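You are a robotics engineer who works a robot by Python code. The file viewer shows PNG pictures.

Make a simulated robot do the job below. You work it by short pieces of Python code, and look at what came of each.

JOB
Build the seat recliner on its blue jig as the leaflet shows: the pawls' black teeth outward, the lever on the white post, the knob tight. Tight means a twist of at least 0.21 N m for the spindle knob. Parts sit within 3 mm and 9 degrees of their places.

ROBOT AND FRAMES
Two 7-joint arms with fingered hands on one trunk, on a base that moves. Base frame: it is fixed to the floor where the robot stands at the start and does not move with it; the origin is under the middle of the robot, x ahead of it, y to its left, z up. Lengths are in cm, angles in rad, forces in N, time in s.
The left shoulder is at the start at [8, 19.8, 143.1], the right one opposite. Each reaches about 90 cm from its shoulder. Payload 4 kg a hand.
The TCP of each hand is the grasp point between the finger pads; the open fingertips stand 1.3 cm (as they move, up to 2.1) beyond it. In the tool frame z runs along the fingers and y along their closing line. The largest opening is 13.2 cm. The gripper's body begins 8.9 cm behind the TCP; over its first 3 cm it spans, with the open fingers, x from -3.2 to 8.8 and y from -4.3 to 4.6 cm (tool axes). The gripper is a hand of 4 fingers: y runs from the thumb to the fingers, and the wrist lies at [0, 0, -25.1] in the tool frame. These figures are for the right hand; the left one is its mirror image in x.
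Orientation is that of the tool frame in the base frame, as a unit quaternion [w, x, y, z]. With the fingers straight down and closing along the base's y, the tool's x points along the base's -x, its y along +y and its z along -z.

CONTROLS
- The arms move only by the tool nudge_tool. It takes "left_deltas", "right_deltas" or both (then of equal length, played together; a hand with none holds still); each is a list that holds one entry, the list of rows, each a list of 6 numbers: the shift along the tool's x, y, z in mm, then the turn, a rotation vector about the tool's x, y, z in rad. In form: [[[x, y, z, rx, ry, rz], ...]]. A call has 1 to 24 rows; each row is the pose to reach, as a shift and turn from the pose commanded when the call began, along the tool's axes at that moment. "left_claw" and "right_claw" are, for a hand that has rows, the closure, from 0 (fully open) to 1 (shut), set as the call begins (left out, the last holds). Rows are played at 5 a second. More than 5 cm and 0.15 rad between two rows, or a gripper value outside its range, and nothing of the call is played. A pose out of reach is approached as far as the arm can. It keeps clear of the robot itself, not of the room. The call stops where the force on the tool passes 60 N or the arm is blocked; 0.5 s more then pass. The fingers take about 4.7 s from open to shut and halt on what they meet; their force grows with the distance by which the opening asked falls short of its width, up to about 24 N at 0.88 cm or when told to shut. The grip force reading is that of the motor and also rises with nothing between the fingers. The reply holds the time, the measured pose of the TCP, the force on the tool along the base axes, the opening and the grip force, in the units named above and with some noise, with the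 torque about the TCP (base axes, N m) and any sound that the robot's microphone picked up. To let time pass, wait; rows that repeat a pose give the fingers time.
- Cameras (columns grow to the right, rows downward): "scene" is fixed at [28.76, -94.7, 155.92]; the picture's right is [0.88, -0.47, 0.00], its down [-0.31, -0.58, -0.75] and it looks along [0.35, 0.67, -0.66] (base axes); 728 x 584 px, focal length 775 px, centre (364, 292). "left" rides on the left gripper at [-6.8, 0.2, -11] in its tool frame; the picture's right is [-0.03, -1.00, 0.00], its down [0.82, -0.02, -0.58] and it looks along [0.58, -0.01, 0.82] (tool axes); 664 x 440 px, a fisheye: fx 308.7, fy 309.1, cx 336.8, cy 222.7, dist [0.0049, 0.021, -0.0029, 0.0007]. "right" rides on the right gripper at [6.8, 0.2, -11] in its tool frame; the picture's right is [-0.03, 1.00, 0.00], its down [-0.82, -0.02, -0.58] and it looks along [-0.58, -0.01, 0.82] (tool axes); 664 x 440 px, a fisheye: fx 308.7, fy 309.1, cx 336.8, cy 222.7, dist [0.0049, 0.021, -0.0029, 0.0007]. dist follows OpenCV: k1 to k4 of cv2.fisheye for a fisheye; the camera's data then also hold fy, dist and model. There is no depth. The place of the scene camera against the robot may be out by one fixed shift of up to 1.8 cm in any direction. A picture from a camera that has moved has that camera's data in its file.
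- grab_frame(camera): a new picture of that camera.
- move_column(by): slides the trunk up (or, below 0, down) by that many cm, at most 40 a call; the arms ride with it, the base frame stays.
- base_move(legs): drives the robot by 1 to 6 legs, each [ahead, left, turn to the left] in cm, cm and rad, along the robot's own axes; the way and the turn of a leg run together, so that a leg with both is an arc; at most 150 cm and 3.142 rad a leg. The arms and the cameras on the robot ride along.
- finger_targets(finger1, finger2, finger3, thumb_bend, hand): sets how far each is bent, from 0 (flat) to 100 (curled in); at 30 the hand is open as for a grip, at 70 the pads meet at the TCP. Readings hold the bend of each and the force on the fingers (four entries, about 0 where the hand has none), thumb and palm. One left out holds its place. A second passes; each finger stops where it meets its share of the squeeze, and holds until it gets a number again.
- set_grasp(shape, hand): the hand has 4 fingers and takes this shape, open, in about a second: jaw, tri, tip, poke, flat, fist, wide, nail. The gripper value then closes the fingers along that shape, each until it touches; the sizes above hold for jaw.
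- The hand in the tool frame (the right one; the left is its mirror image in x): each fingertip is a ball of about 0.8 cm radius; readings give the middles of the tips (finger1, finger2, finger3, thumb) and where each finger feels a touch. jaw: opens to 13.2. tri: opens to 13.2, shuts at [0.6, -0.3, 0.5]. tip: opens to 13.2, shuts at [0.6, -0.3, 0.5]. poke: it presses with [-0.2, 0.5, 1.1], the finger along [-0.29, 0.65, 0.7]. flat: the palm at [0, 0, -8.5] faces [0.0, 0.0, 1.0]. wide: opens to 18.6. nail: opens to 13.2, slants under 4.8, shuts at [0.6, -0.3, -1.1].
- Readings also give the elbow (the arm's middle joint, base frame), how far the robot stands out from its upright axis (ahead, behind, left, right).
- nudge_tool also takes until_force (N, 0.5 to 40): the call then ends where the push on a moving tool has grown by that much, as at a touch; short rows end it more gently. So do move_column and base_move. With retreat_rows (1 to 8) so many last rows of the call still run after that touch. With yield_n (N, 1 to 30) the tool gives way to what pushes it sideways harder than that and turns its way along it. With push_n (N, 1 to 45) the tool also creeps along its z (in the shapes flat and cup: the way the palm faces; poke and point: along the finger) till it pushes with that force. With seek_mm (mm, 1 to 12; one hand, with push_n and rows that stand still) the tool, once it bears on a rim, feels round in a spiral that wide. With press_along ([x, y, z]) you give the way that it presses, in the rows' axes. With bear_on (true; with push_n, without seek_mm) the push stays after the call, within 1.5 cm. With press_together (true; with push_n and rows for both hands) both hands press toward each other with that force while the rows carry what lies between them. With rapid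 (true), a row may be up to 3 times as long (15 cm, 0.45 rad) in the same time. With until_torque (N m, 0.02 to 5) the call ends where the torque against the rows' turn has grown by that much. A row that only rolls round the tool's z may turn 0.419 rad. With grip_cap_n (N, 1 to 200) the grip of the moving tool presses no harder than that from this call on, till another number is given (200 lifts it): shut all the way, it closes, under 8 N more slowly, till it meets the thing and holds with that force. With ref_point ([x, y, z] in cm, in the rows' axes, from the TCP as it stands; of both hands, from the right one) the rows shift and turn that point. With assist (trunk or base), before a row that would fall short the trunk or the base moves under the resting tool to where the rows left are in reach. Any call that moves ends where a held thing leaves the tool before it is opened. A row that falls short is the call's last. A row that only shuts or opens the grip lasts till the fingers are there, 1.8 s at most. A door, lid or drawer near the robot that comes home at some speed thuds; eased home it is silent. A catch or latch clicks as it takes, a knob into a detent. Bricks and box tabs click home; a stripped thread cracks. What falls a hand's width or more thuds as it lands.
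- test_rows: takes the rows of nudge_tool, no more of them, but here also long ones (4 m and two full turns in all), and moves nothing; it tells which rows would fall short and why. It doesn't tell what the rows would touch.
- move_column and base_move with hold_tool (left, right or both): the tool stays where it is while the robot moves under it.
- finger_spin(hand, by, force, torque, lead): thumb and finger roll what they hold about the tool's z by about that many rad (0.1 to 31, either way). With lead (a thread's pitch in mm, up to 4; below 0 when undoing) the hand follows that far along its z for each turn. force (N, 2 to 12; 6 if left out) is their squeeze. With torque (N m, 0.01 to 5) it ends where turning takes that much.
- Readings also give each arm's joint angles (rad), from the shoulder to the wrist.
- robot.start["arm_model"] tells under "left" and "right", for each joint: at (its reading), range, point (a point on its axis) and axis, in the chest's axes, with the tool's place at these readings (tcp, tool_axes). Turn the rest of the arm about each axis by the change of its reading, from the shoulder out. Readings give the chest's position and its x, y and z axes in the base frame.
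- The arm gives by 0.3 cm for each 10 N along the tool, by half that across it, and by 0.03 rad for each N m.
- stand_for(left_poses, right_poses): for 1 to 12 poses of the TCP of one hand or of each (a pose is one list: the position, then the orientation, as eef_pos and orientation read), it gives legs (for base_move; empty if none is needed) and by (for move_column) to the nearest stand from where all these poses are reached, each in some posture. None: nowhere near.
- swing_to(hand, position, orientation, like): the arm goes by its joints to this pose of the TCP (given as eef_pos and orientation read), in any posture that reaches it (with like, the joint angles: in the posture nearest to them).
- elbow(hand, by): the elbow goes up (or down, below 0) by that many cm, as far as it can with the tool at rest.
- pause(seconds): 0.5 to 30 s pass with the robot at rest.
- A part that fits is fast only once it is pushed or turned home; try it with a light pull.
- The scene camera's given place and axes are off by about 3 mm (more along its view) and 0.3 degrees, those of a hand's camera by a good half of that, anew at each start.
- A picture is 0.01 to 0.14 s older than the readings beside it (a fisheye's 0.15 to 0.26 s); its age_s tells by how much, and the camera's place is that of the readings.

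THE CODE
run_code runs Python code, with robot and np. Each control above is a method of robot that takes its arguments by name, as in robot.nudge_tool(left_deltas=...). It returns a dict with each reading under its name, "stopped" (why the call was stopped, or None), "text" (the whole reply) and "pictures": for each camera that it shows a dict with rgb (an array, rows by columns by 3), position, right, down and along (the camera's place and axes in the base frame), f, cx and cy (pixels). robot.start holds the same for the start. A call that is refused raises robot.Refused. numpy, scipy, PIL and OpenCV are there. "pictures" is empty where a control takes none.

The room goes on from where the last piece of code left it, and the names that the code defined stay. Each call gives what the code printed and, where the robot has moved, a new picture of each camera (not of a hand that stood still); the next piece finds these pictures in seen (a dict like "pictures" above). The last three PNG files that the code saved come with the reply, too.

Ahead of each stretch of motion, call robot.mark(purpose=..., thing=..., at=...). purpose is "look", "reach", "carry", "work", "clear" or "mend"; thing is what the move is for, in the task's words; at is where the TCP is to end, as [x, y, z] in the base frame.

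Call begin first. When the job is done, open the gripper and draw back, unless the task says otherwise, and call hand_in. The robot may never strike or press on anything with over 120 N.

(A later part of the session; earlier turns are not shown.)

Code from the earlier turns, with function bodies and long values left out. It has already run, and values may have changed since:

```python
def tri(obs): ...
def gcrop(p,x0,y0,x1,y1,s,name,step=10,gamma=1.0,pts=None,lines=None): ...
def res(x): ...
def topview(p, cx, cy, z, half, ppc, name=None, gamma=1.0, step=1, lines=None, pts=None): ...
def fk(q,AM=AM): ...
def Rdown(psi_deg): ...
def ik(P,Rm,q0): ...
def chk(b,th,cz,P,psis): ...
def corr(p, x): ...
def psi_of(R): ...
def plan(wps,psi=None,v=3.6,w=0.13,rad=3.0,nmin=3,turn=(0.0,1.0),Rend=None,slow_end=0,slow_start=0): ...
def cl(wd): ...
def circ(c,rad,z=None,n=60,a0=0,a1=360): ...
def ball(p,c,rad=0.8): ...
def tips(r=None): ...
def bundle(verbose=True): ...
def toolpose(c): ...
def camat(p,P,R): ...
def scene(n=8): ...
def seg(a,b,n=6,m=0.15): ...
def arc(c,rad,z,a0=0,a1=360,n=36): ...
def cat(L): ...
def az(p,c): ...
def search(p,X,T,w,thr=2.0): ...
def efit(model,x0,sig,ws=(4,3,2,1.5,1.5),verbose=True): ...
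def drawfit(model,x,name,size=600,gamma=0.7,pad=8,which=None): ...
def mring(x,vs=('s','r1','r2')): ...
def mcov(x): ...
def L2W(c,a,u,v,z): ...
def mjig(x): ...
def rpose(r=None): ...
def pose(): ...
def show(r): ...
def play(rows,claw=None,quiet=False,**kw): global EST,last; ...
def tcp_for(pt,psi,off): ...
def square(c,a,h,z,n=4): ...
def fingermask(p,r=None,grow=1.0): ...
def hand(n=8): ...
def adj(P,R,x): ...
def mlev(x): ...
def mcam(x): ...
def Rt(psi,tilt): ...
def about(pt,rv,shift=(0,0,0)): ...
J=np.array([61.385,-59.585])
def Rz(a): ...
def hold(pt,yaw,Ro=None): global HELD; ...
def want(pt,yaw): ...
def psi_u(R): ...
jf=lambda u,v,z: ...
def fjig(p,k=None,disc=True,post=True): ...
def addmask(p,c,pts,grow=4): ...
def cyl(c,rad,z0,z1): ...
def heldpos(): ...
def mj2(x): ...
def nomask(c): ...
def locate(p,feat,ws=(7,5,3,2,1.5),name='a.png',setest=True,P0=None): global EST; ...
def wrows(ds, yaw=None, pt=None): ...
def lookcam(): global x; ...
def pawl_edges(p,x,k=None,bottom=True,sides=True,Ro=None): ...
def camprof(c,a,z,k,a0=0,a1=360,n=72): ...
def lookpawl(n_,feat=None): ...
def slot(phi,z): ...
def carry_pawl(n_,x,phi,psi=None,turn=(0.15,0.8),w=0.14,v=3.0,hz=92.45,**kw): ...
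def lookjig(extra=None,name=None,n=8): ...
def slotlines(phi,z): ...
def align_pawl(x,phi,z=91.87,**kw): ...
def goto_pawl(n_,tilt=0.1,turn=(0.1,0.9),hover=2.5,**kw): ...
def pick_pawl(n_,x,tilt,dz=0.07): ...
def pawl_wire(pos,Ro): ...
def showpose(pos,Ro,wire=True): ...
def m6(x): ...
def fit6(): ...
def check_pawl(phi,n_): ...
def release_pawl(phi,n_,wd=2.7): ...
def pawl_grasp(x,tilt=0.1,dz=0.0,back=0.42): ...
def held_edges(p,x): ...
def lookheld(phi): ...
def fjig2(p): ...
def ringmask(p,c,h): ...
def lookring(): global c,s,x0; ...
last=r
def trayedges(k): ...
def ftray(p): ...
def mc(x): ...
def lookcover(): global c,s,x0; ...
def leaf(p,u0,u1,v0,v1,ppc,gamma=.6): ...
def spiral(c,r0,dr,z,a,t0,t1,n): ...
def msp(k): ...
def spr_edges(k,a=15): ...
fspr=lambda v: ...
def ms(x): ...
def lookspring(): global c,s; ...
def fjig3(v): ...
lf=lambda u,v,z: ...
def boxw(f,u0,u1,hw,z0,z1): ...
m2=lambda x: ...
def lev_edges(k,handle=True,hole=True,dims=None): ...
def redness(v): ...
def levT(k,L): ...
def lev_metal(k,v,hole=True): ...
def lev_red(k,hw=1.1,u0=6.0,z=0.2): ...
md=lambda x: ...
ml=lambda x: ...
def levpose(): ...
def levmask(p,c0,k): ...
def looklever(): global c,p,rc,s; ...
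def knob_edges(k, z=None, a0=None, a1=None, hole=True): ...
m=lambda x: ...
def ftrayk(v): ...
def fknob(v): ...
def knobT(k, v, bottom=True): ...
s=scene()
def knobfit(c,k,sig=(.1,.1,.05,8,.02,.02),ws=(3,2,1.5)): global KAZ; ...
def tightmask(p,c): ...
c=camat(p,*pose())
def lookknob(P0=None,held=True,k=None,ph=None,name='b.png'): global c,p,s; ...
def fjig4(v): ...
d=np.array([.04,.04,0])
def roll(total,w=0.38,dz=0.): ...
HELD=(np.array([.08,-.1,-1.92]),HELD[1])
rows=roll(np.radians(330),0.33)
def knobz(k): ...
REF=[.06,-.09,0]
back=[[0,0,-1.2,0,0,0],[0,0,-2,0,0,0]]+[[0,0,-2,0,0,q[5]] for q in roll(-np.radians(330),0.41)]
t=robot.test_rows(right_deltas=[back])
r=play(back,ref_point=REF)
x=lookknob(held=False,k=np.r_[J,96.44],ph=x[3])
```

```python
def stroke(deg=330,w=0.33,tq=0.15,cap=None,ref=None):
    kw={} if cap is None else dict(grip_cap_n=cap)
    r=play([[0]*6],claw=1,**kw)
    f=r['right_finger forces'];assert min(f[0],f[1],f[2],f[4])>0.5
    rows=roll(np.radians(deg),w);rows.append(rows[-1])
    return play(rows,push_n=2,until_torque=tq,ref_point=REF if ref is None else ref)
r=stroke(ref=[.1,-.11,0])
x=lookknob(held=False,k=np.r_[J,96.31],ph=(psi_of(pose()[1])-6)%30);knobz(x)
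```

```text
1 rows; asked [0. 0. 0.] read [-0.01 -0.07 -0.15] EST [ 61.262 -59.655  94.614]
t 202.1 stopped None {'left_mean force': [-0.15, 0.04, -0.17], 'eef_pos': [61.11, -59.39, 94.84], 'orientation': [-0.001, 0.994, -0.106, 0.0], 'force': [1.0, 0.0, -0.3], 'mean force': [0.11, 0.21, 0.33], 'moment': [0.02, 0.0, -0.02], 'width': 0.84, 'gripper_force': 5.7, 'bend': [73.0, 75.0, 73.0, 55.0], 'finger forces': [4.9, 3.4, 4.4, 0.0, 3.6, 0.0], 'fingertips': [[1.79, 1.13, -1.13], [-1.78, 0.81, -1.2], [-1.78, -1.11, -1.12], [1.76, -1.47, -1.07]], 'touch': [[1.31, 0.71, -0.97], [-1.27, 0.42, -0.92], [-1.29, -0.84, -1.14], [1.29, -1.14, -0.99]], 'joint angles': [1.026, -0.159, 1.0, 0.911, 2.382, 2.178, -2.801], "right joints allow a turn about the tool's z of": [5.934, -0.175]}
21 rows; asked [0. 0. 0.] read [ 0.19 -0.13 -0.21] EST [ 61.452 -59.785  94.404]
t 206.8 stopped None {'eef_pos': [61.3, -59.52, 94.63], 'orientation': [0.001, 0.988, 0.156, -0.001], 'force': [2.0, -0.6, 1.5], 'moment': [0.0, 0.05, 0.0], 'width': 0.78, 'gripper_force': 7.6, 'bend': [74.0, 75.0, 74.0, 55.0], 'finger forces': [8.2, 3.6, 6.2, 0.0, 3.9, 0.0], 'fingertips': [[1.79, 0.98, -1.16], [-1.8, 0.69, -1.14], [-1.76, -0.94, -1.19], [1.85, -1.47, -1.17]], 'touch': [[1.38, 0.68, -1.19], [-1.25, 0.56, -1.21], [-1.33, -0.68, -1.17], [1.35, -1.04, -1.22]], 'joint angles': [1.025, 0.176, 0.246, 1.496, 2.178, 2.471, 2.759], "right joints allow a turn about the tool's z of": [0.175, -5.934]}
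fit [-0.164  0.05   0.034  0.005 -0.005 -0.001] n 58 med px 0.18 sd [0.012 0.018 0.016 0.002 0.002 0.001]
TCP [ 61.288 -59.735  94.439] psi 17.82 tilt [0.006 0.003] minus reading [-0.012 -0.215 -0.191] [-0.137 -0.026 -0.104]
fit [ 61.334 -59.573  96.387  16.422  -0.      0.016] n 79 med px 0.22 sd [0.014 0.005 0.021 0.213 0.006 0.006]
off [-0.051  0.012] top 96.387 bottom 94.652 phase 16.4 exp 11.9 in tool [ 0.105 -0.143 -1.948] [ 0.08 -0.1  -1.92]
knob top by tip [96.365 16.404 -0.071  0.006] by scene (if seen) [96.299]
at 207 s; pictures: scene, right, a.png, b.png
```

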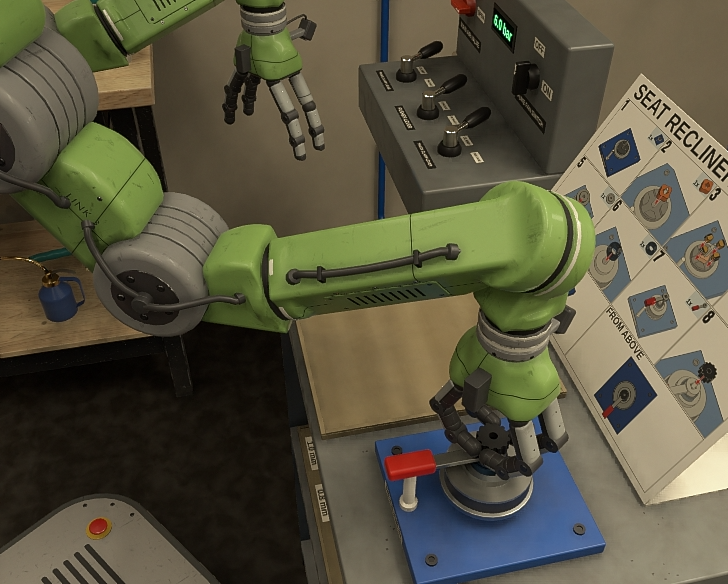

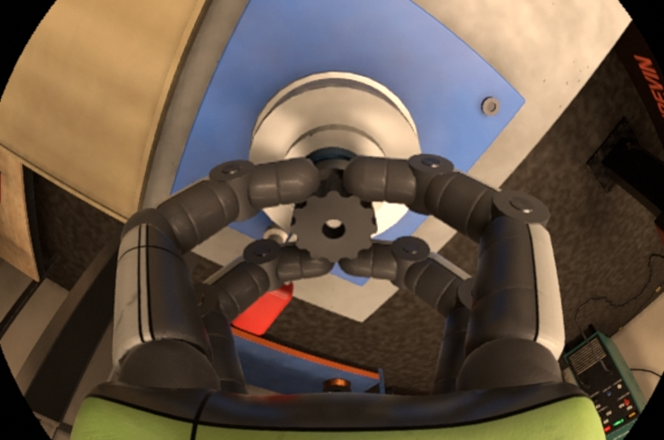

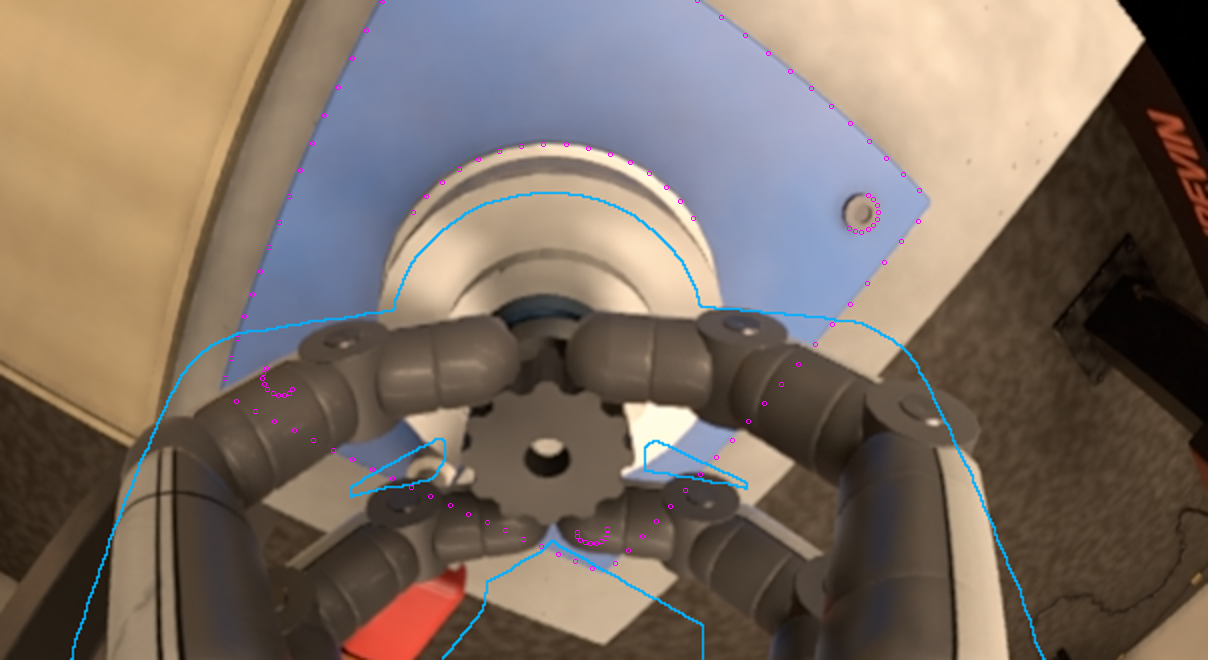

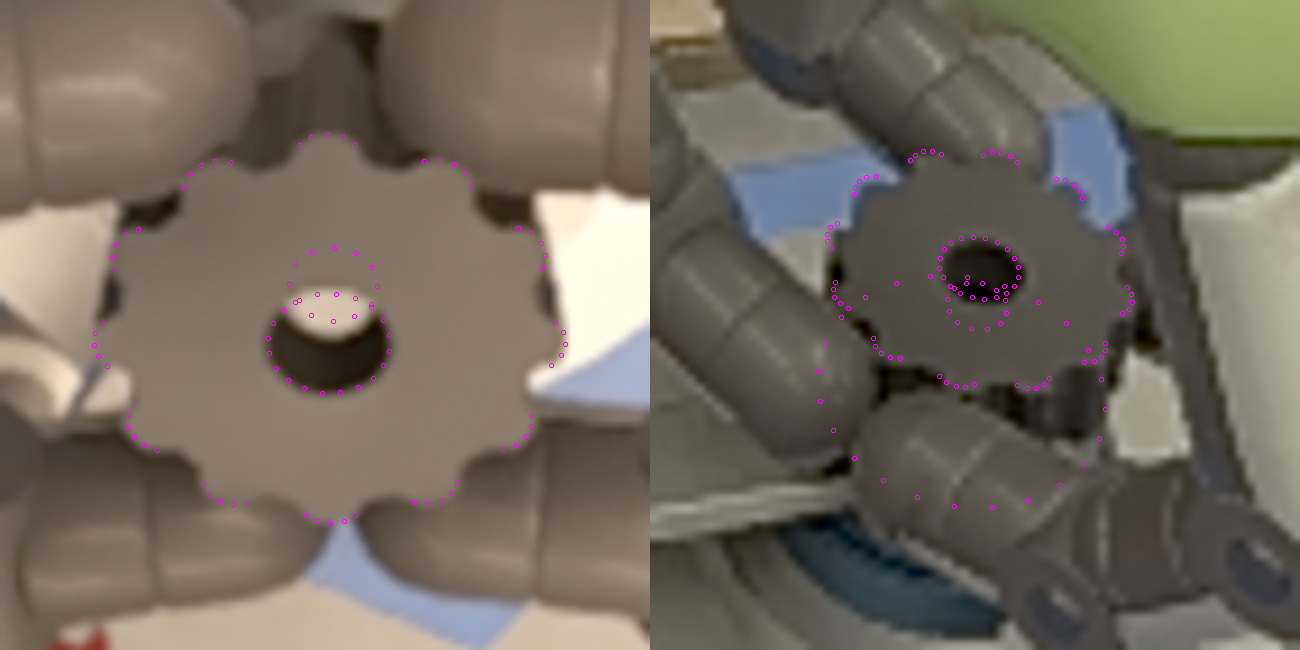

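```python
REF=[.03,-.05,0]
def rewind(deg=330,sh=(0,0),up=.15):
    r=play([[0]*6],claw=cl(2.1))
    assert max(r['right_finger forces'])<1 and r['right_width']>1.5
    a=[sh[0]*10,sh[1]*10,-up*10]
    back=[a+[0,0,q[5]] for q in roll(-np.radians(deg),0.41)];back.append(back[-1])
    return play(back,ref_point=REF)
r=rewind(sh=(.09,-.08),up=.15)
x=lookknob(held=False,k=np.r_[J,96.30],ph=x[3]);knobz(x)
P,R=pose();kt=R.T@(np.r_[J,96.3]-P);print(kt)
assert np.abs(kt[:2]).max()<.17 and -1.95<kt[2]<-1.45
r=stroke(ref=[float(kt[0]),float(kt[1]),0])
x=lookknob(held=False,k=np.r_[J,96.2],ph=(psi_of(pose()[1])-1)%30);knobz(x)
```

```text
1 rows; asked [0. 0. 0.] read [-0.16  0.06 -0.16] EST [ 61.288 -59.735  94.439]
t 208.2 stopped None {'left_mean force': [0.03, 0.13, 0.34], 'eef_pos': [61.14, -59.46, 94.47], 'orientation': [0.0, 0.988, 0.156, -0.001], 'force': [0.3, 0.7, 0.4], 'mean force': [0.36, -0.53, 1.35], 'moment': [0.01, 0.0, 0.0], 'width': 2.18, 'gripper_force': 0.2, 'bend': [69.0, 69.0, 69.0, 53.0], 'finger forces': [0.0, 0.0, 0.1, 0.0, 0.0, 0.1], 'fingertips': [[1.81, 1.88, -1.06], [-1.73, 1.94, -1.12], [-1.8, -1.85, -1.13], [1.87, -1.87, -1.14]], 'joint angles': [1.025, 0.175, 0.244, 1.496, 2.182, 2.468, 2.761], "right joints allow a turn about the tool's z of": [0.175, -5.934]}
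18 rows; asked [0.06  0.103 0.151] read [0.16 0.13 0.17] EST [ 61.348 -59.632  94.589]
t 212.0 stopped None {'eef_pos': [61.3, -59.33, 94.64], 'orientation': [-0.001, 0.995, -0.104, 0.001], 'force': [0.7, -0.1, 0.2], 'moment': [0.02, 0.03, -0.03], 'width': 2.25, 'gripper_force': 0.1, 'bend': [69.0, 69.0, 69.0, 53.0], 'finger forces': [0.0, 0.1, 0.0, 0.0, 0.1, 0.1], 'fingertips': [[1.81, 1.88, -1.06], [-1.73, 1.94, -1.12], [-1.8, -1.85, -1.13], [1.87, -1.87, -1.14]], 'joint angles': [1.023, -0.145, 0.967, 0.934, 2.377, 2.185, -2.806], "right joints allow a turn about the tool's z of": [5.934, -0.175]}
fit [ 0.076  0.058 -0.218 -0.006 -0.001 -0.032] n 58 med px 0.13 sd [0.017 0.019 0.019 0.002 0.003 0.001]
TCP [ 61.424 -59.574  94.372] psi 346.28 tilt [ 0.003 -0.001] minus reading [ 0.124 -0.244 -0.268] [-0.001 -0.084 -0.245]
fit [ 61.436 -59.571  96.353  16.099  -0.002   0.005] n 79 med px 0.27 sd [0.014 0.005 0.02  0.267 0.006 0.006]
off [0.051 0.014] top 96.353 bottom 94.618 phase 16.1 exp 16.4 in tool [ 0.016 -0.004 -1.981] [ 0.08 -0.1  -1.92]
knob top by tip [96.325 16.062  0.028  0.02 ] by scene (if seen) [96.238]
[-0.03   0.021 -1.928]
1 rows; asked [0. 0. 0.] read [ 0.11 -0.05 -0.05] EST [ 61.424 -59.574  94.372]
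t 213.5 stopped None {'left_mean force': [-0.07, -0.02, -0.08], 'eef_pos': [61.41, -59.38, 94.59], 'orientation': [-0.002, 0.994, -0.107, 0.0], 'force': [-0.3, -0.8, 0.6], 'mean force': [-0.27, -0.22, 0.15], 'moment': [0.0, -0.03, 0.02], 'width': 0.73, 'gripper_force': 5.5, 'bend': [74.0, 73.0, 73.0, 58.0], 'finger forces': [4.8, 4.4, 5.2, 0.0, 2.7, 0.1], 'fingertips': [[1.8, 1.05, -1.05], [-1.74, 0.96, -1.13], [-1.72, -1.09, -1.14], [1.91, -1.2, -1.24]], 'touch': [[1.34, 0.84, -1.09], [-1.37, 0.67, -1.12], [-1.26, -0.93, -1.11], [1.34, -0.83, -1.15]], 'joint angles': [1.023, -0.145, 0.967, 0.934, 2.377, 2.185, -2.801], "right joints allow a turn about the tool's z of": [5.934, -0.175]}
21 rows; asked [0. 0. 0.] read [-0.03  0.05 -0.14] EST [ 61.394 -59.524  94.232]
t 218.0 stopped None {'eef_pos': [61.38, -59.33, 94.45], 'orientation': [0.0, 0.988, 0.152, 0.001], 'force': [0.1, -0.3, 2.8], 'moment': [-0.01, 0.01, 0.02], 'width': 0.56, 'gripper_force': 6.7, 'bend': [74.0, 74.0, 74.0, 58.0], 'finger forces': [10.8, 6.4, 11.6, 0.1, 5.1, 0.0], 'fingertips': [[1.81, 0.88, -1.27], [-1.79, 0.87, -1.14], [-1.78, -1.02, -1.08], [1.94, -1.07, -1.15]], 'touch': [[1.37, 0.59, -1.2], [-1.31, 0.7, -1.14], [-1.38, -0.69, -1.11], [1.36, -0.79, -1.17]], 'joint angles': [1.021, 0.182, 0.227, 1.504, 2.19, 2.459, 2.779], "right joints allow a turn about the tool's z of": [0.175, -5.934]}
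fit [-0.023 -0.096 -0.015  0.004 -0.005 -0.002] n 59 med px 0.16 sd [0.011 0.018 0.014 0.002 0.002 0.001]
TCP [ 61.371 -59.62   94.216] psi 17.45 tilt [0.009 0.004] minus reading [-0.009 -0.29  -0.234] [-0.114 -0.109 -0.029]
fit [ 61.367 -59.566  96.311  22.559   0.005   0.008] n 78 med px 0.24 sd [0.013 0.005 0.019 0.224 0.006 0.005]
off [-0.018  0.019] top 96.311 bottom 94.576 phase 22.6 exp 16.5 in tool [ 0.033 -0.054 -2.094] [ 0.08 -0.1  -1.92]
knob top by tip [96.313 22.64  -0.02   0.02 ] by scene (if seen) [96.178]
at 218 s; pictures: scene, a.png, b.png
```

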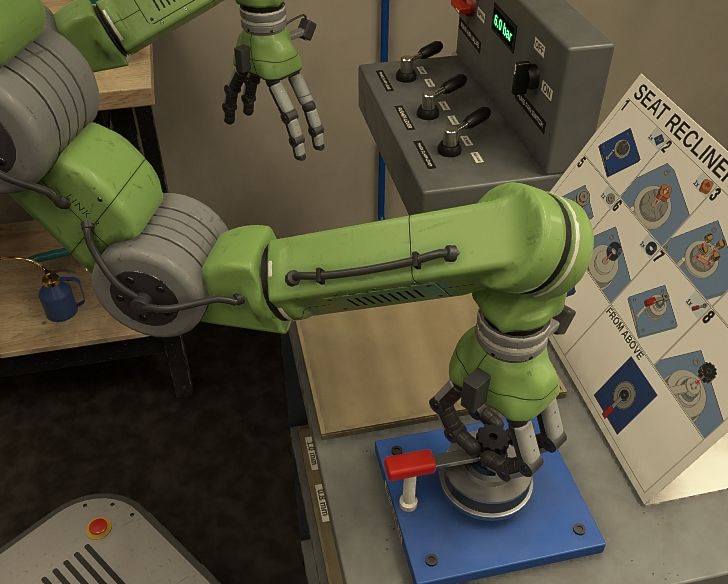

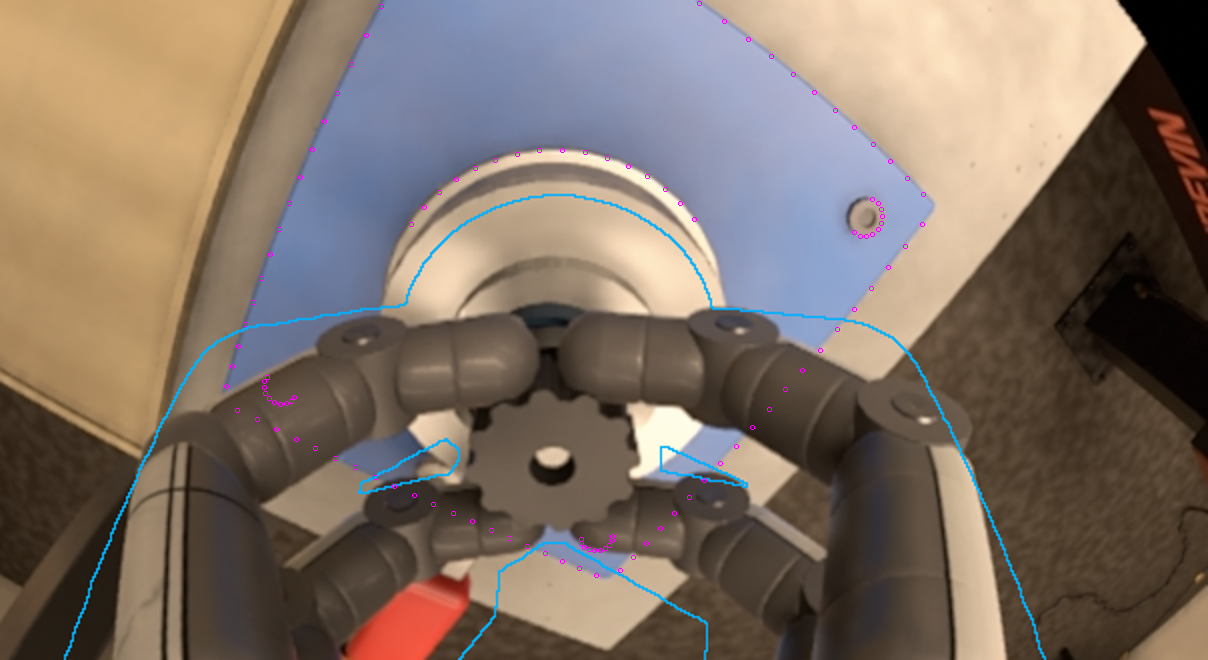

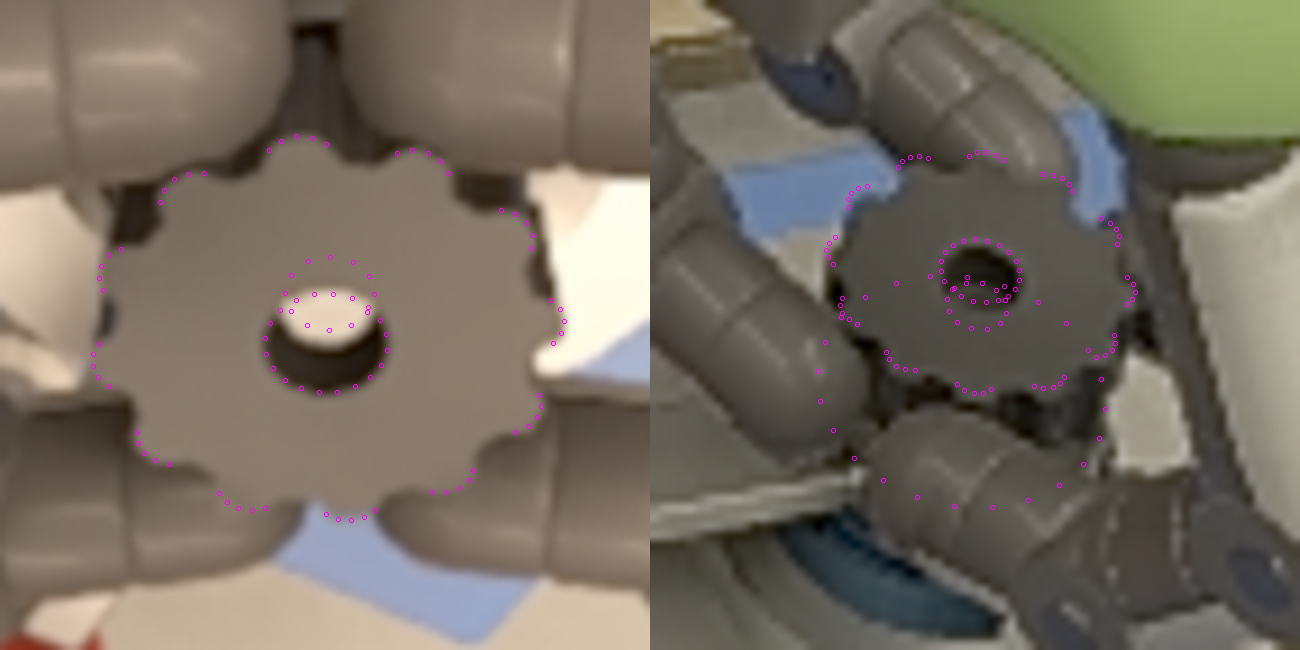

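```python
r=rewind(sh=(-.02,0),up=.42)
x=lookknob(held=False,k=np.r_[J,96.2],ph=x[3]);knobz(x)
P,R=pose();kt=R.T@(np.r_[J,96.2]-P);print(kt)
assert np.abs(kt[:2]).max()<.17 and -1.85<kt[2]<-1.4
r=stroke(w=0.29,ref=[float(kt[0]),float(kt[1]),0],cap=10)
print(r['text'][-400:])
x=lookknob(held=False,k=np.r_[J,96.1],ph=(psi_of(pose()[1])+8)%30);knobz(x)
```

```text
1 rows; asked [0. 0. 0.] read [-0.07  0.03 -0.01] EST [ 61.371 -59.62   94.216]
t 219.1 stopped None {'left_mean force': [-0.26, 0.15, -0.05], 'eef_pos': [61.31, -59.3, 94.44], 'orientation': [0.001, 0.988, 0.154, 0.001], 'force': [0.1, -0.6, 0.3], 'mean force': [-0.74, -0.45, 1.34], 'moment': [0.02, 0.02, 0.0], 'width': 2.12, 'gripper_force': 0.0, 'bend': [69.0, 69.0, 69.0, 53.0], 'finger forces': [0.1, 0.0, 0.1, 0.0, 0.0, 0.0], 'fingertips': [[1.84, 1.91, -1.14], [-1.83, 1.93, -1.06], [-1.77, -1.82, -1.14], [1.95, -1.88, -1.05]], 'joint angles': [1.021, 0.18, 0.227, 1.504, 2.192, 2.456, 2.779], "right joints allow a turn about the tool's z of": [0.175, -5.934]}
18 rows; asked [-0.023 -0.008  0.42 ] read [-0.03 -0.02  0.39] EST [ 61.348 -59.627  94.636]
t 222.9 stopped None {'eef_pos': [61.28, -59.32, 94.83], 'orientation': [-0.001, 0.995, -0.104, 0.001], 'force': [0.2, 0.4, -0.4], 'moment': [-0.02, 0.0, 0.0], 'width': 2.15, 'gripper_force': 0.1, 'bend': [69.0, 70.0, 69.0, 53.0], 'finger forces': [0.0, 0.0, 0.0, 0.0, 0.1, 0.0], 'fingertips': [[1.84, 1.91, -1.14], [-1.82, 1.82, -1.06], [-1.77, -1.82, -1.14], [1.95, -1.88, -1.05]], 'joint angles': [1.023, -0.147, 0.969, 0.937, 2.374, 2.194, -2.81], "right joints allow a turn about the tool's z of": [5.934, -0.175]}
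fit [-0.01   0.047 -0.163 -0.003 -0.    -0.028] n 59 med px 0.13 sd [0.017 0.019 0.019 0.002 0.003 0.001]
TCP [ 61.338 -59.581  94.473] psi 346.35 tilt [ 0.003 -0.   ] minus reading [ 0.058 -0.261 -0.357] [-0.181  0.051 -0.335]
fit [ 61.43  -59.571  96.23   21.358  -0.006   0.003] n 79 med px 0.23 sd [0.013 0.005 0.019 0.261 0.007 0.006]
off [0.045 0.014] top 96.23 bottom 94.495 phase 21.4 exp 22.6 in tool [ 0.092 -0.032 -1.756] [ 0.08 -0.1  -1.92]
knob top by tip [96.193 21.134  0.015  0.022] by scene (if seen) [96.248]
[ 0.051 -0.008 -1.727]
1 rows; asked [0. 0. 0.] read [-0.04 -0.02 -0.05] EST [ 61.338 -59.581  94.473]
t 224.4 stopped None {'left_mean force': [-0.17, 0.31, -0.18], 'eef_pos': [61.24, -59.34, 94.78], 'orientation': [-0.002, 0.994, -0.107, 0.001], 'force': [-2.0, -0.3, 0.1], 'mean force': [-0.92, -0.3, 0.31], 'moment': [0.01, 0.01, -0.03], 'width': 0.84, 'gripper_force': 7.3, 'bend': [73.0, 73.0, 73.0, 58.0], 'finger forces': [8.7, 6.7, 8.7, 0.0, 4.0, 0.0], 'fingertips': [[1.75, 1.15, -1.09], [-1.73, 1.1, -1.06], [-1.81, -1.2, -1.12], [1.88, -1.2, -1.19]], 'touch': [[1.4, 0.75, -0.48], [-1.37, 0.55, -0.58], [-1.44, -0.63, -0.49], [1.38, -0.81, -0.92]], 'joint angles': [1.023, -0.145, 0.967, 0.939, 2.374, 2.192, -2.805], "right joints allow a turn about the tool's z of": [5.934, -0.175]}
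24 rows; asked [0. 0. 0.] read [ 0.12  0.16 -0.15] EST [ 61.458 -59.421  94.323]
t 228.0 stopped stopped in row 16 (right hand): the torque grew by the amount asked; the commanded pose is now the measured one {'eef_pos': [61.36, -59.18, 94.63], 'orientation': [0.001, 0.369, 0.93, 0.002], 'force': [-0.5, 2.0, 0.1], 'moment': [0.04, -0.01, -0.25], 'width': 0.83, 'gripper_force': 10.3, 'bend': [73.0, 74.0, 73.0, 58.0], 'finger forces': [10.2, 18.1, 10.0, 0.1, 20.4, 0.0], 'fingertips': [[1.75, 1.15, -1.09], [-1.85, 0.98, -1.11], [-1.81, -1.2, -1.12], [1.88, -1.2, -1.19]], 'touch': [[1.41, 0.7, -0.52], [-1.45, 0.48, -0.49], [-1.45, -0.65, -0.43], [1.52, -0.72, -0.67]], 'joint angles': [1.021, 0.066, 0.475, 1.344, 2.231, 2.407, 0.74], "right joints allow a turn about the tool's z of": [2.269, -4.014], 'stopped in row 16 (right hand)': 'the torque grew by the amount asked; the commanded pose is now the measured one'}
t the tool's z of: [2.269, -4.014]
trunk travel left (down, up): [-84.2, -0.2]
robot x, y, heading: [13.53, -16.5, 0.347]
stands out: [62.5, 27.5, 28.6, 62.0]
chest position: [13.58, -16.62, 143.24]
chest axes: [[0.9409, 0.3386, -0.002], [-0.3386, 0.9409, 0.0014], [0.0024, -0.0006, 1.0]]
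stopped in row 16 (right hand): the torque grew by the amount asked; the commanded pose is now the measured one
fit [ 0.023 -0.149  0.23   0.009  0.002 -0.015] n 52 med px 0.16 sd [0.02  0.017 0.016 0.002 0.002 0.001]
TCP [ 61.481 -59.57   94.554] psi 135.78 tilt [0.001 0.01 ] minus reading [ 0.121 -0.39  -0.076] [-0.007 -0.107  0.008]
fit [ 61.416 -59.619  96.195  18.347  -0.005  -0.015] n 75 med px 0.39 sd [0.011 0.01  0.021 0.246 0.006 0.007]
off [ 0.031 -0.034] top 96.195 bottom 94.46 phase 18.3 exp 24.7 in tool [ 0.024 -0.067 -1.641] [ 0.08 -0.1  -1.92]
knob top by tip [96.154 18.448  0.064 -0.062] by scene (if seen) [96.093]
at 228 s; pictures: scene, right, a.png, b.png
```

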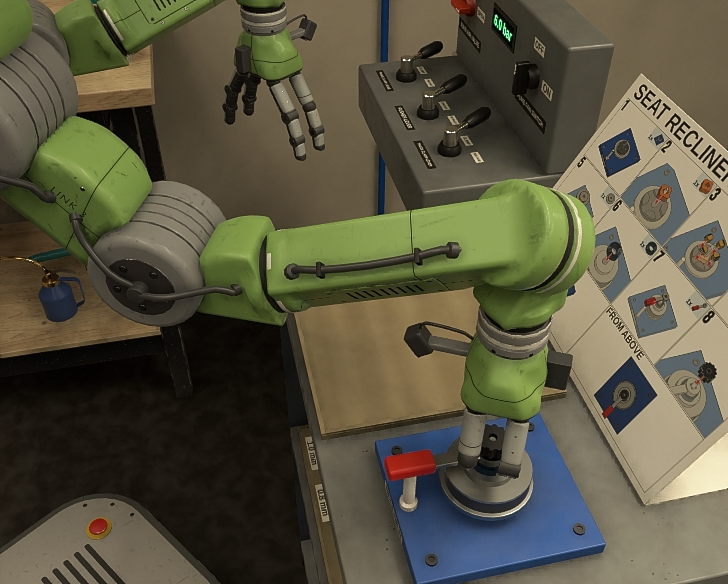

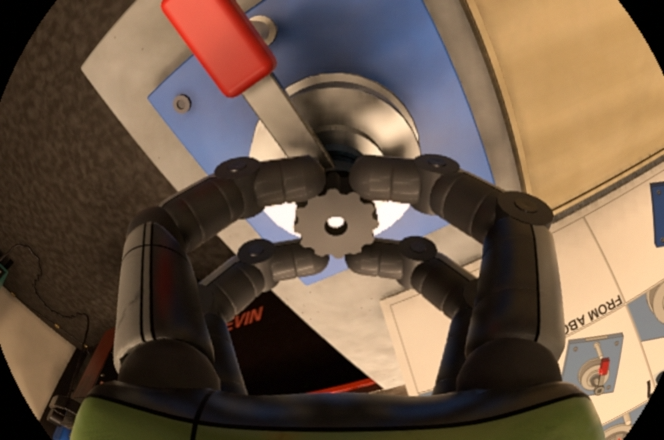

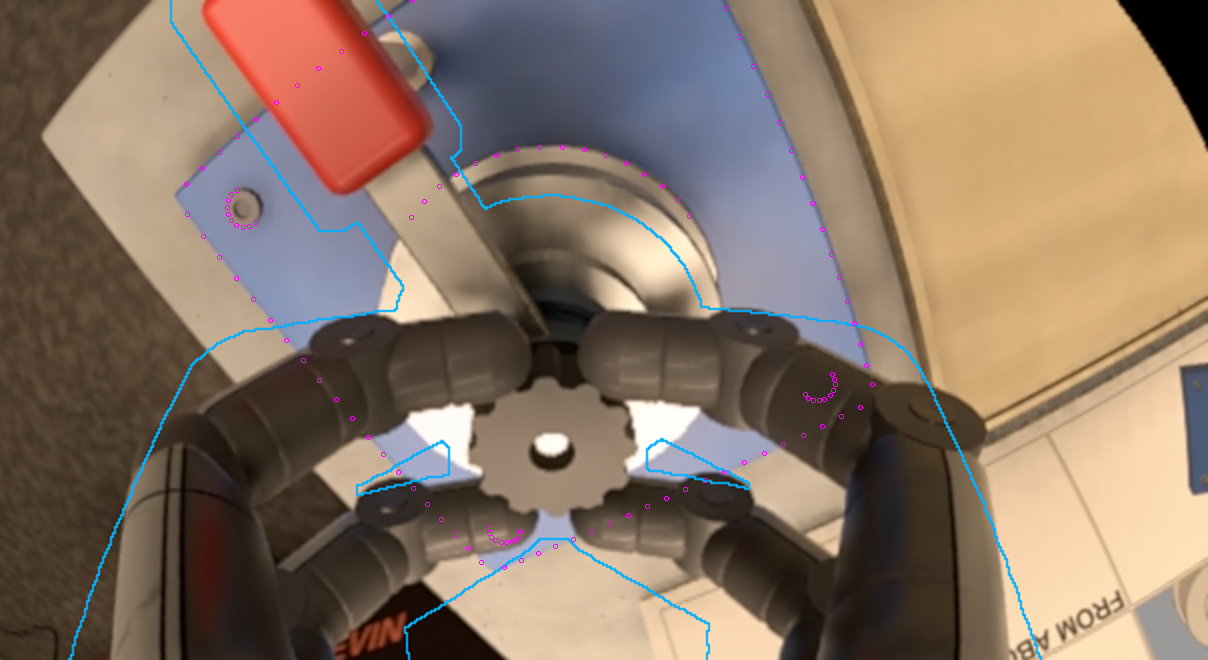

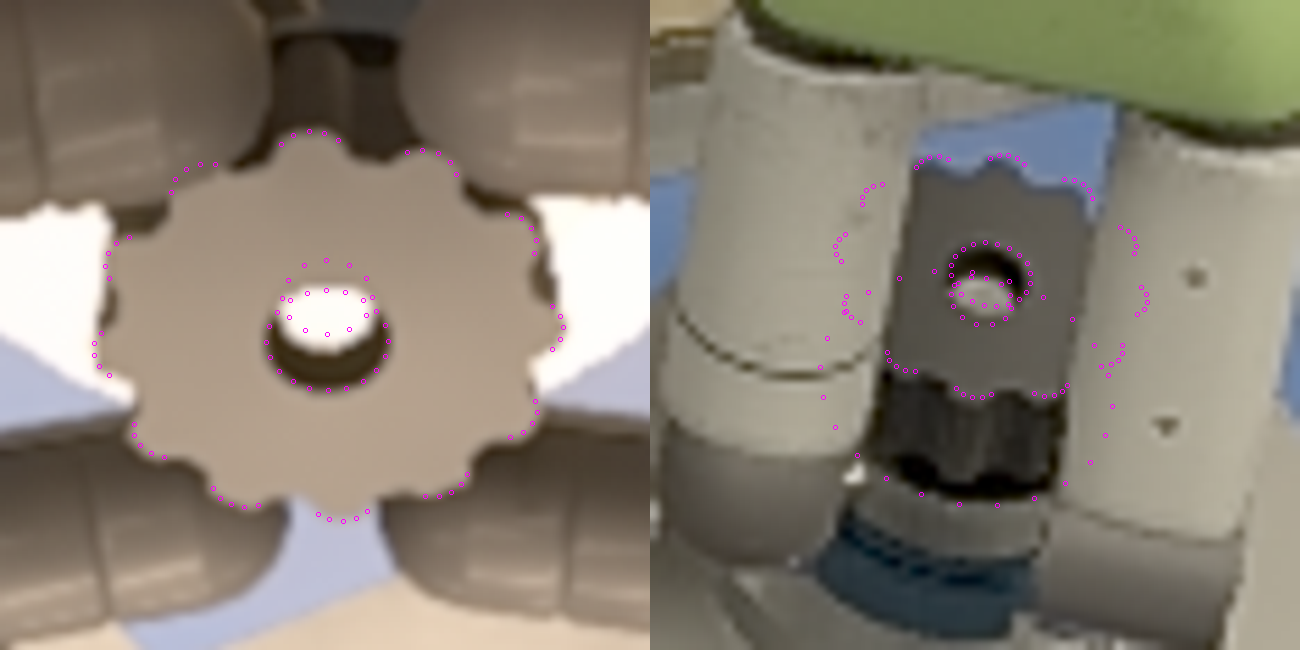

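```python
print(last['text'])
g=[robot.grab_frame(camera='right') for i in range(4)]
print([k for k in g[0] if k!='pictures']);print(g[0]['text'][:1500])
print([q.get('right_moment') for q in g])
```

```text
time_s: 228.0
left_eef_pos: [63.84, -0.33, 99.25]
left_orientation: [-0.001, -0.172, 0.985, 0.002]
left_force: [0.7, -0.1, 0.5]
left_moment: [0.03, 0.0, 0.0]
left_width: 13.18
left_gripper_force: 0.1
left_shape: jaw
left_bend: [30.0, 30.0, 30.0, 30.0]
left_finger forces: [0.0, 0.0, 0.1, 0.1, 0.0, 0.0]
left_fingertips: [[-1.82, 7.44, 0.56], [1.79, 7.42, 0.56], [1.84, -7.42, 0.56], [-1.81, -7.39, 0.39]]
left_joint angles: [-0.45, 0.485, 0.096, 1.375, 2.107, 2.564, -2.155]
left_elbow: [34.18, 2.75, 116.59]
right_eef_pos: [61.36, -59.18, 94.63]
right_orientation: [0.001, 0.369, 0.93, 0.002]
right_force: [-0.5, 2.0, 0.1]
right_moment: [0.04, -0.01, -0.25]
right_width: 0.83
right_gripper_force: 10.3
right_shape: nail
right_bend: [73.0, 74.0, 73.0, 58.0]
right_finger forces: [10.2, 18.1, 10.0, 0.1, 20.4, 0.0]
right_fingertips: [[1.75, 1.15, -1.09], [-1.85, 0.98, -1.11], [-1.81, -1.2, -1.12], [1.88, -1.2, -1.19]]
right_touch: [[1.41, 0.7, -0.52], [-1.45, 0.48, -0.49], [-1.45, -0.65, -0.43], [1.52, -0.72, -0.67]]
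right_joint angles: [1.021, 0.066, 0.475, 1.344, 2.231, 2.407, 0.74]
right_elbow: [37.62, -40.43, 114.12]
right joints allow a turn about the tool's z of: [2.269, -4.014]
trunk travel left (down, up): [-84.2, -0.2]
robot x, y, heading: [13.53, -16.5, 0.347]
stands out: [62.5, 27.5, 28.6, 62.0]
chest position: [13.58, -16.62, 143.24]
chest axes: [[0.9409, 0.3386, -0.002], [-0.3386, 0.9409, 0.0014], [0.0024, -0.0006, 1.0]]
stopped in row 16 (right hand): the torque grew by the amount asked; the commanded pose is now the measured one
['stopped', 'text', 'taken']
taken
[None, None, None, None]
at 228 s; pictures: none, as the robot has not moved
```

```python
robot.mark(purpose='work',thing='knob',at=[*J,94.5])
def tighten(a):
    n=max(2,int(np.ceil(a/0.035)))
    r=play([[0,0,0,0,0,a*(i+1)/n] for i in range(n)],quiet=True)
    print(round(a,3),'psi',round(psi_of(rpose()[1]),1),'M',r['right_moment'],'F',r['right_force'],r['right_finger forces'],r['stopped'],[l for l in r['text'].split('\n') if 'sound' in l or 'heard' in l or 'crack' in l])
    return r['right_moment'][2]
mz=tighten(0.10)
x=lookknob(held=False,k=np.r_[J,96.1],ph=x[3])
```

```text
0.1 psi 131.5 M [0.03, 0.03, 0.2] F [-2.0, 1.2, -0.5] [27.9, 7.6, 61.6, 0.0, 39.1, 0.1] None []
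fit [ 0.009 -0.007  0.041  0.007 -0.001  0.02 ] n 52 med px 0.2 sd [0.019 0.016 0.016 0.002 0.002 0.001]
TCP [ 61.49  -59.577  94.595] psi 132.77 tilt [0.002 0.011] minus reading [ 0.12  -0.397 -0.075] [ 0.024 -0.214  0.049]
fit [ 61.426 -59.627  96.199  16.807  -0.011  -0.013] n 77 med px 0.39 sd [0.01  0.011 0.02  0.243 0.006 0.007]
off [ 0.041 -0.042] top 96.199 bottom 94.464 phase 16.8 exp 18.3 in tool [ 0.017 -0.068 -1.605] [ 0.08 -0.1  -1.92]
at 229 s; pictures: scene, right, a.png, b.png
```

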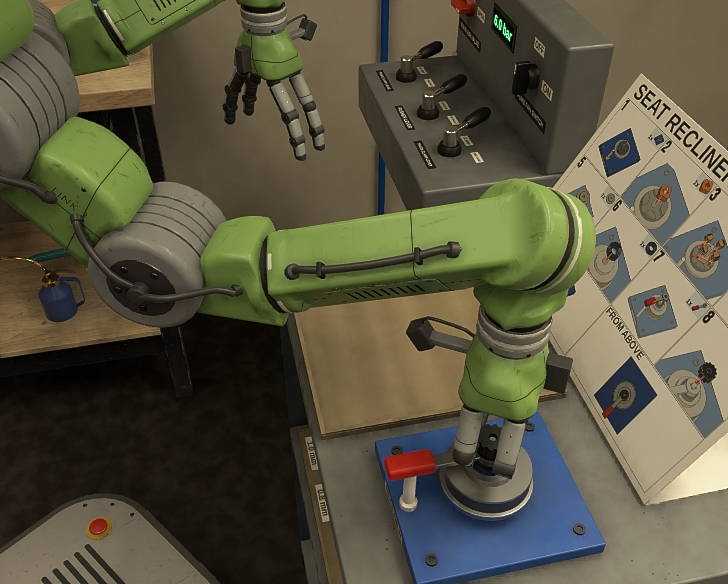

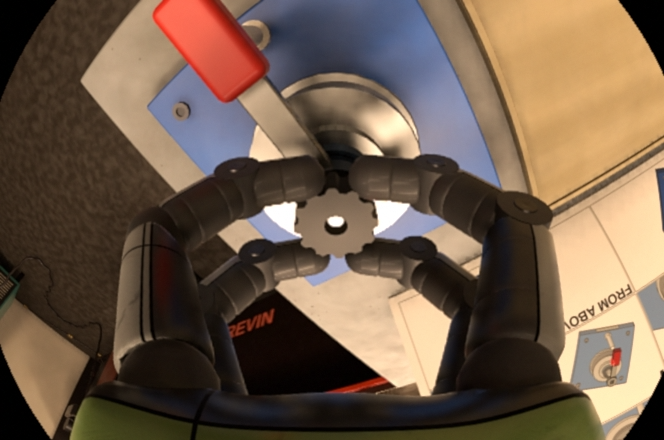

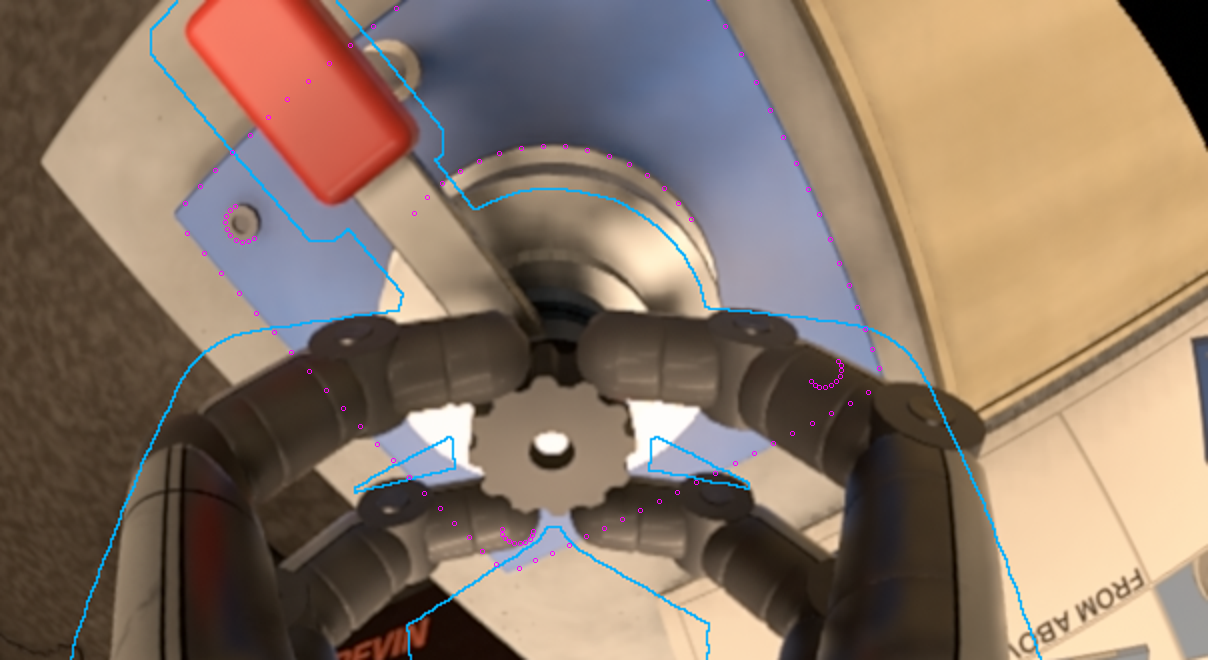

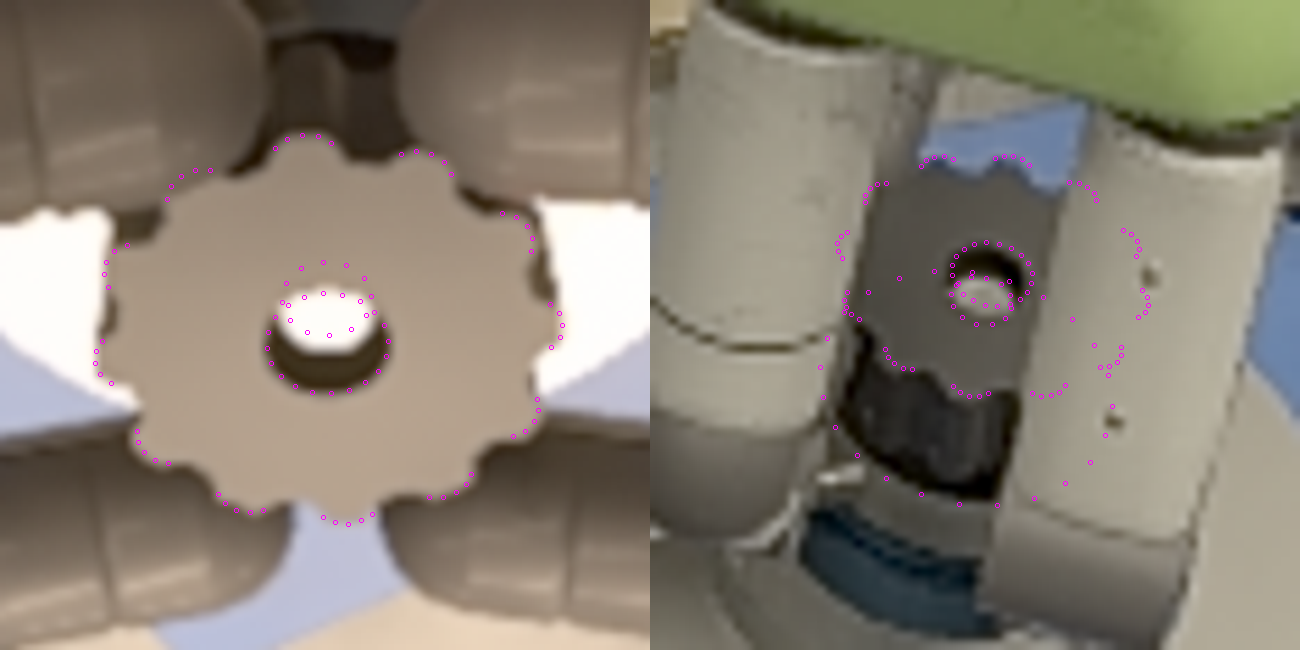

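```python
print(last['right_touch'],last['right_fingertips'],last['right_gripper_force'])
Rn=Rdown(149.5);Pn=np.r_[J,94.45]-Rn@[1.83,-.02,0]
robot.mark(purpose='mend',thing='knob',at=Pn.tolist())
r=play([[0]*6],claw=cl(4.1))
assert max(r['right_finger forces'])<1 and r['right_width']>3.7
x=lookknob(held=False,k=np.r_[J,96.15],ph=15);knobz(x)
```

```text
[[1.45, 0.58, -0.38], [-1.44, 0.54, -0.55], [-1.34, -0.62, -0.43], [1.39, -0.8, -0.5]] [[1.75, 1.15, -1.09], [-1.85, 0.98, -1.11], [-1.75, -1.14, -1.03], [1.86, -1.29, -1.22]] 10.2
1 rows; asked [0. 0. 0.] read [ 0.13 -0.1   0.37] EST [ 61.49  -59.577  94.595]
t 230.0 stopped None {'left_mean force': [0.18, 0.18, -0.12], 'eef_pos': [61.5, -59.28, 95.04], 'orientation': [0.003, 0.415, 0.91, 0.001], 'force': [0.0, 1.2, 0.3], 'mean force': [-0.45, 0.45, -1.76], 'moment': [-0.02, 0.03, 0.0], 'width': 4.07, 'gripper_force': 0.0, 'bend': [62.0, 62.0, 62.0, 45.0], 'finger forces': [0.1, 0.1, 0.1, 0.0, 0.0, 0.0], 'fingertips': [[1.86, 2.93, -1.15], [-1.8, 2.84, -1.12], [-1.85, -2.79, -1.07], [1.82, -2.93, -1.17]], 'joint angles': [1.021, 0.068, 0.469, 1.358, 2.222, 2.421, 0.827], "right joints allow a turn about the tool's z of": [2.269, -4.014]}
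fit [ 0.028  0.006  0.262  0.006  0.003 -0.003] n 66 med px 0.21 sd [0.018 0.017 0.014 0.002 0.002 0.001]
TCP [ 61.518 -59.571  94.857] psi 130.96 tilt [0.001 0.007] minus reading [ 0.018 -0.291 -0.183] [ 0.075 -0.2   -0.01 ]
fit [ 61.426 -59.58   96.237  16.472  -0.002  -0.006] n 80 med px 0.24 sd [0.009 0.01  0.019 0.223 0.006 0.006]
off [0.041 0.005] top 96.237 bottom 94.502 phase 16.5 exp 15 in tool [ 0.06  -0.067 -1.381] [ 0.08 -0.1  -1.92]
knob top by tip [96.223 16.436  0.05  -0.005] by scene (if seen) [96.106]
at 230 s; pictures: scene, right, a.png, b.png
```

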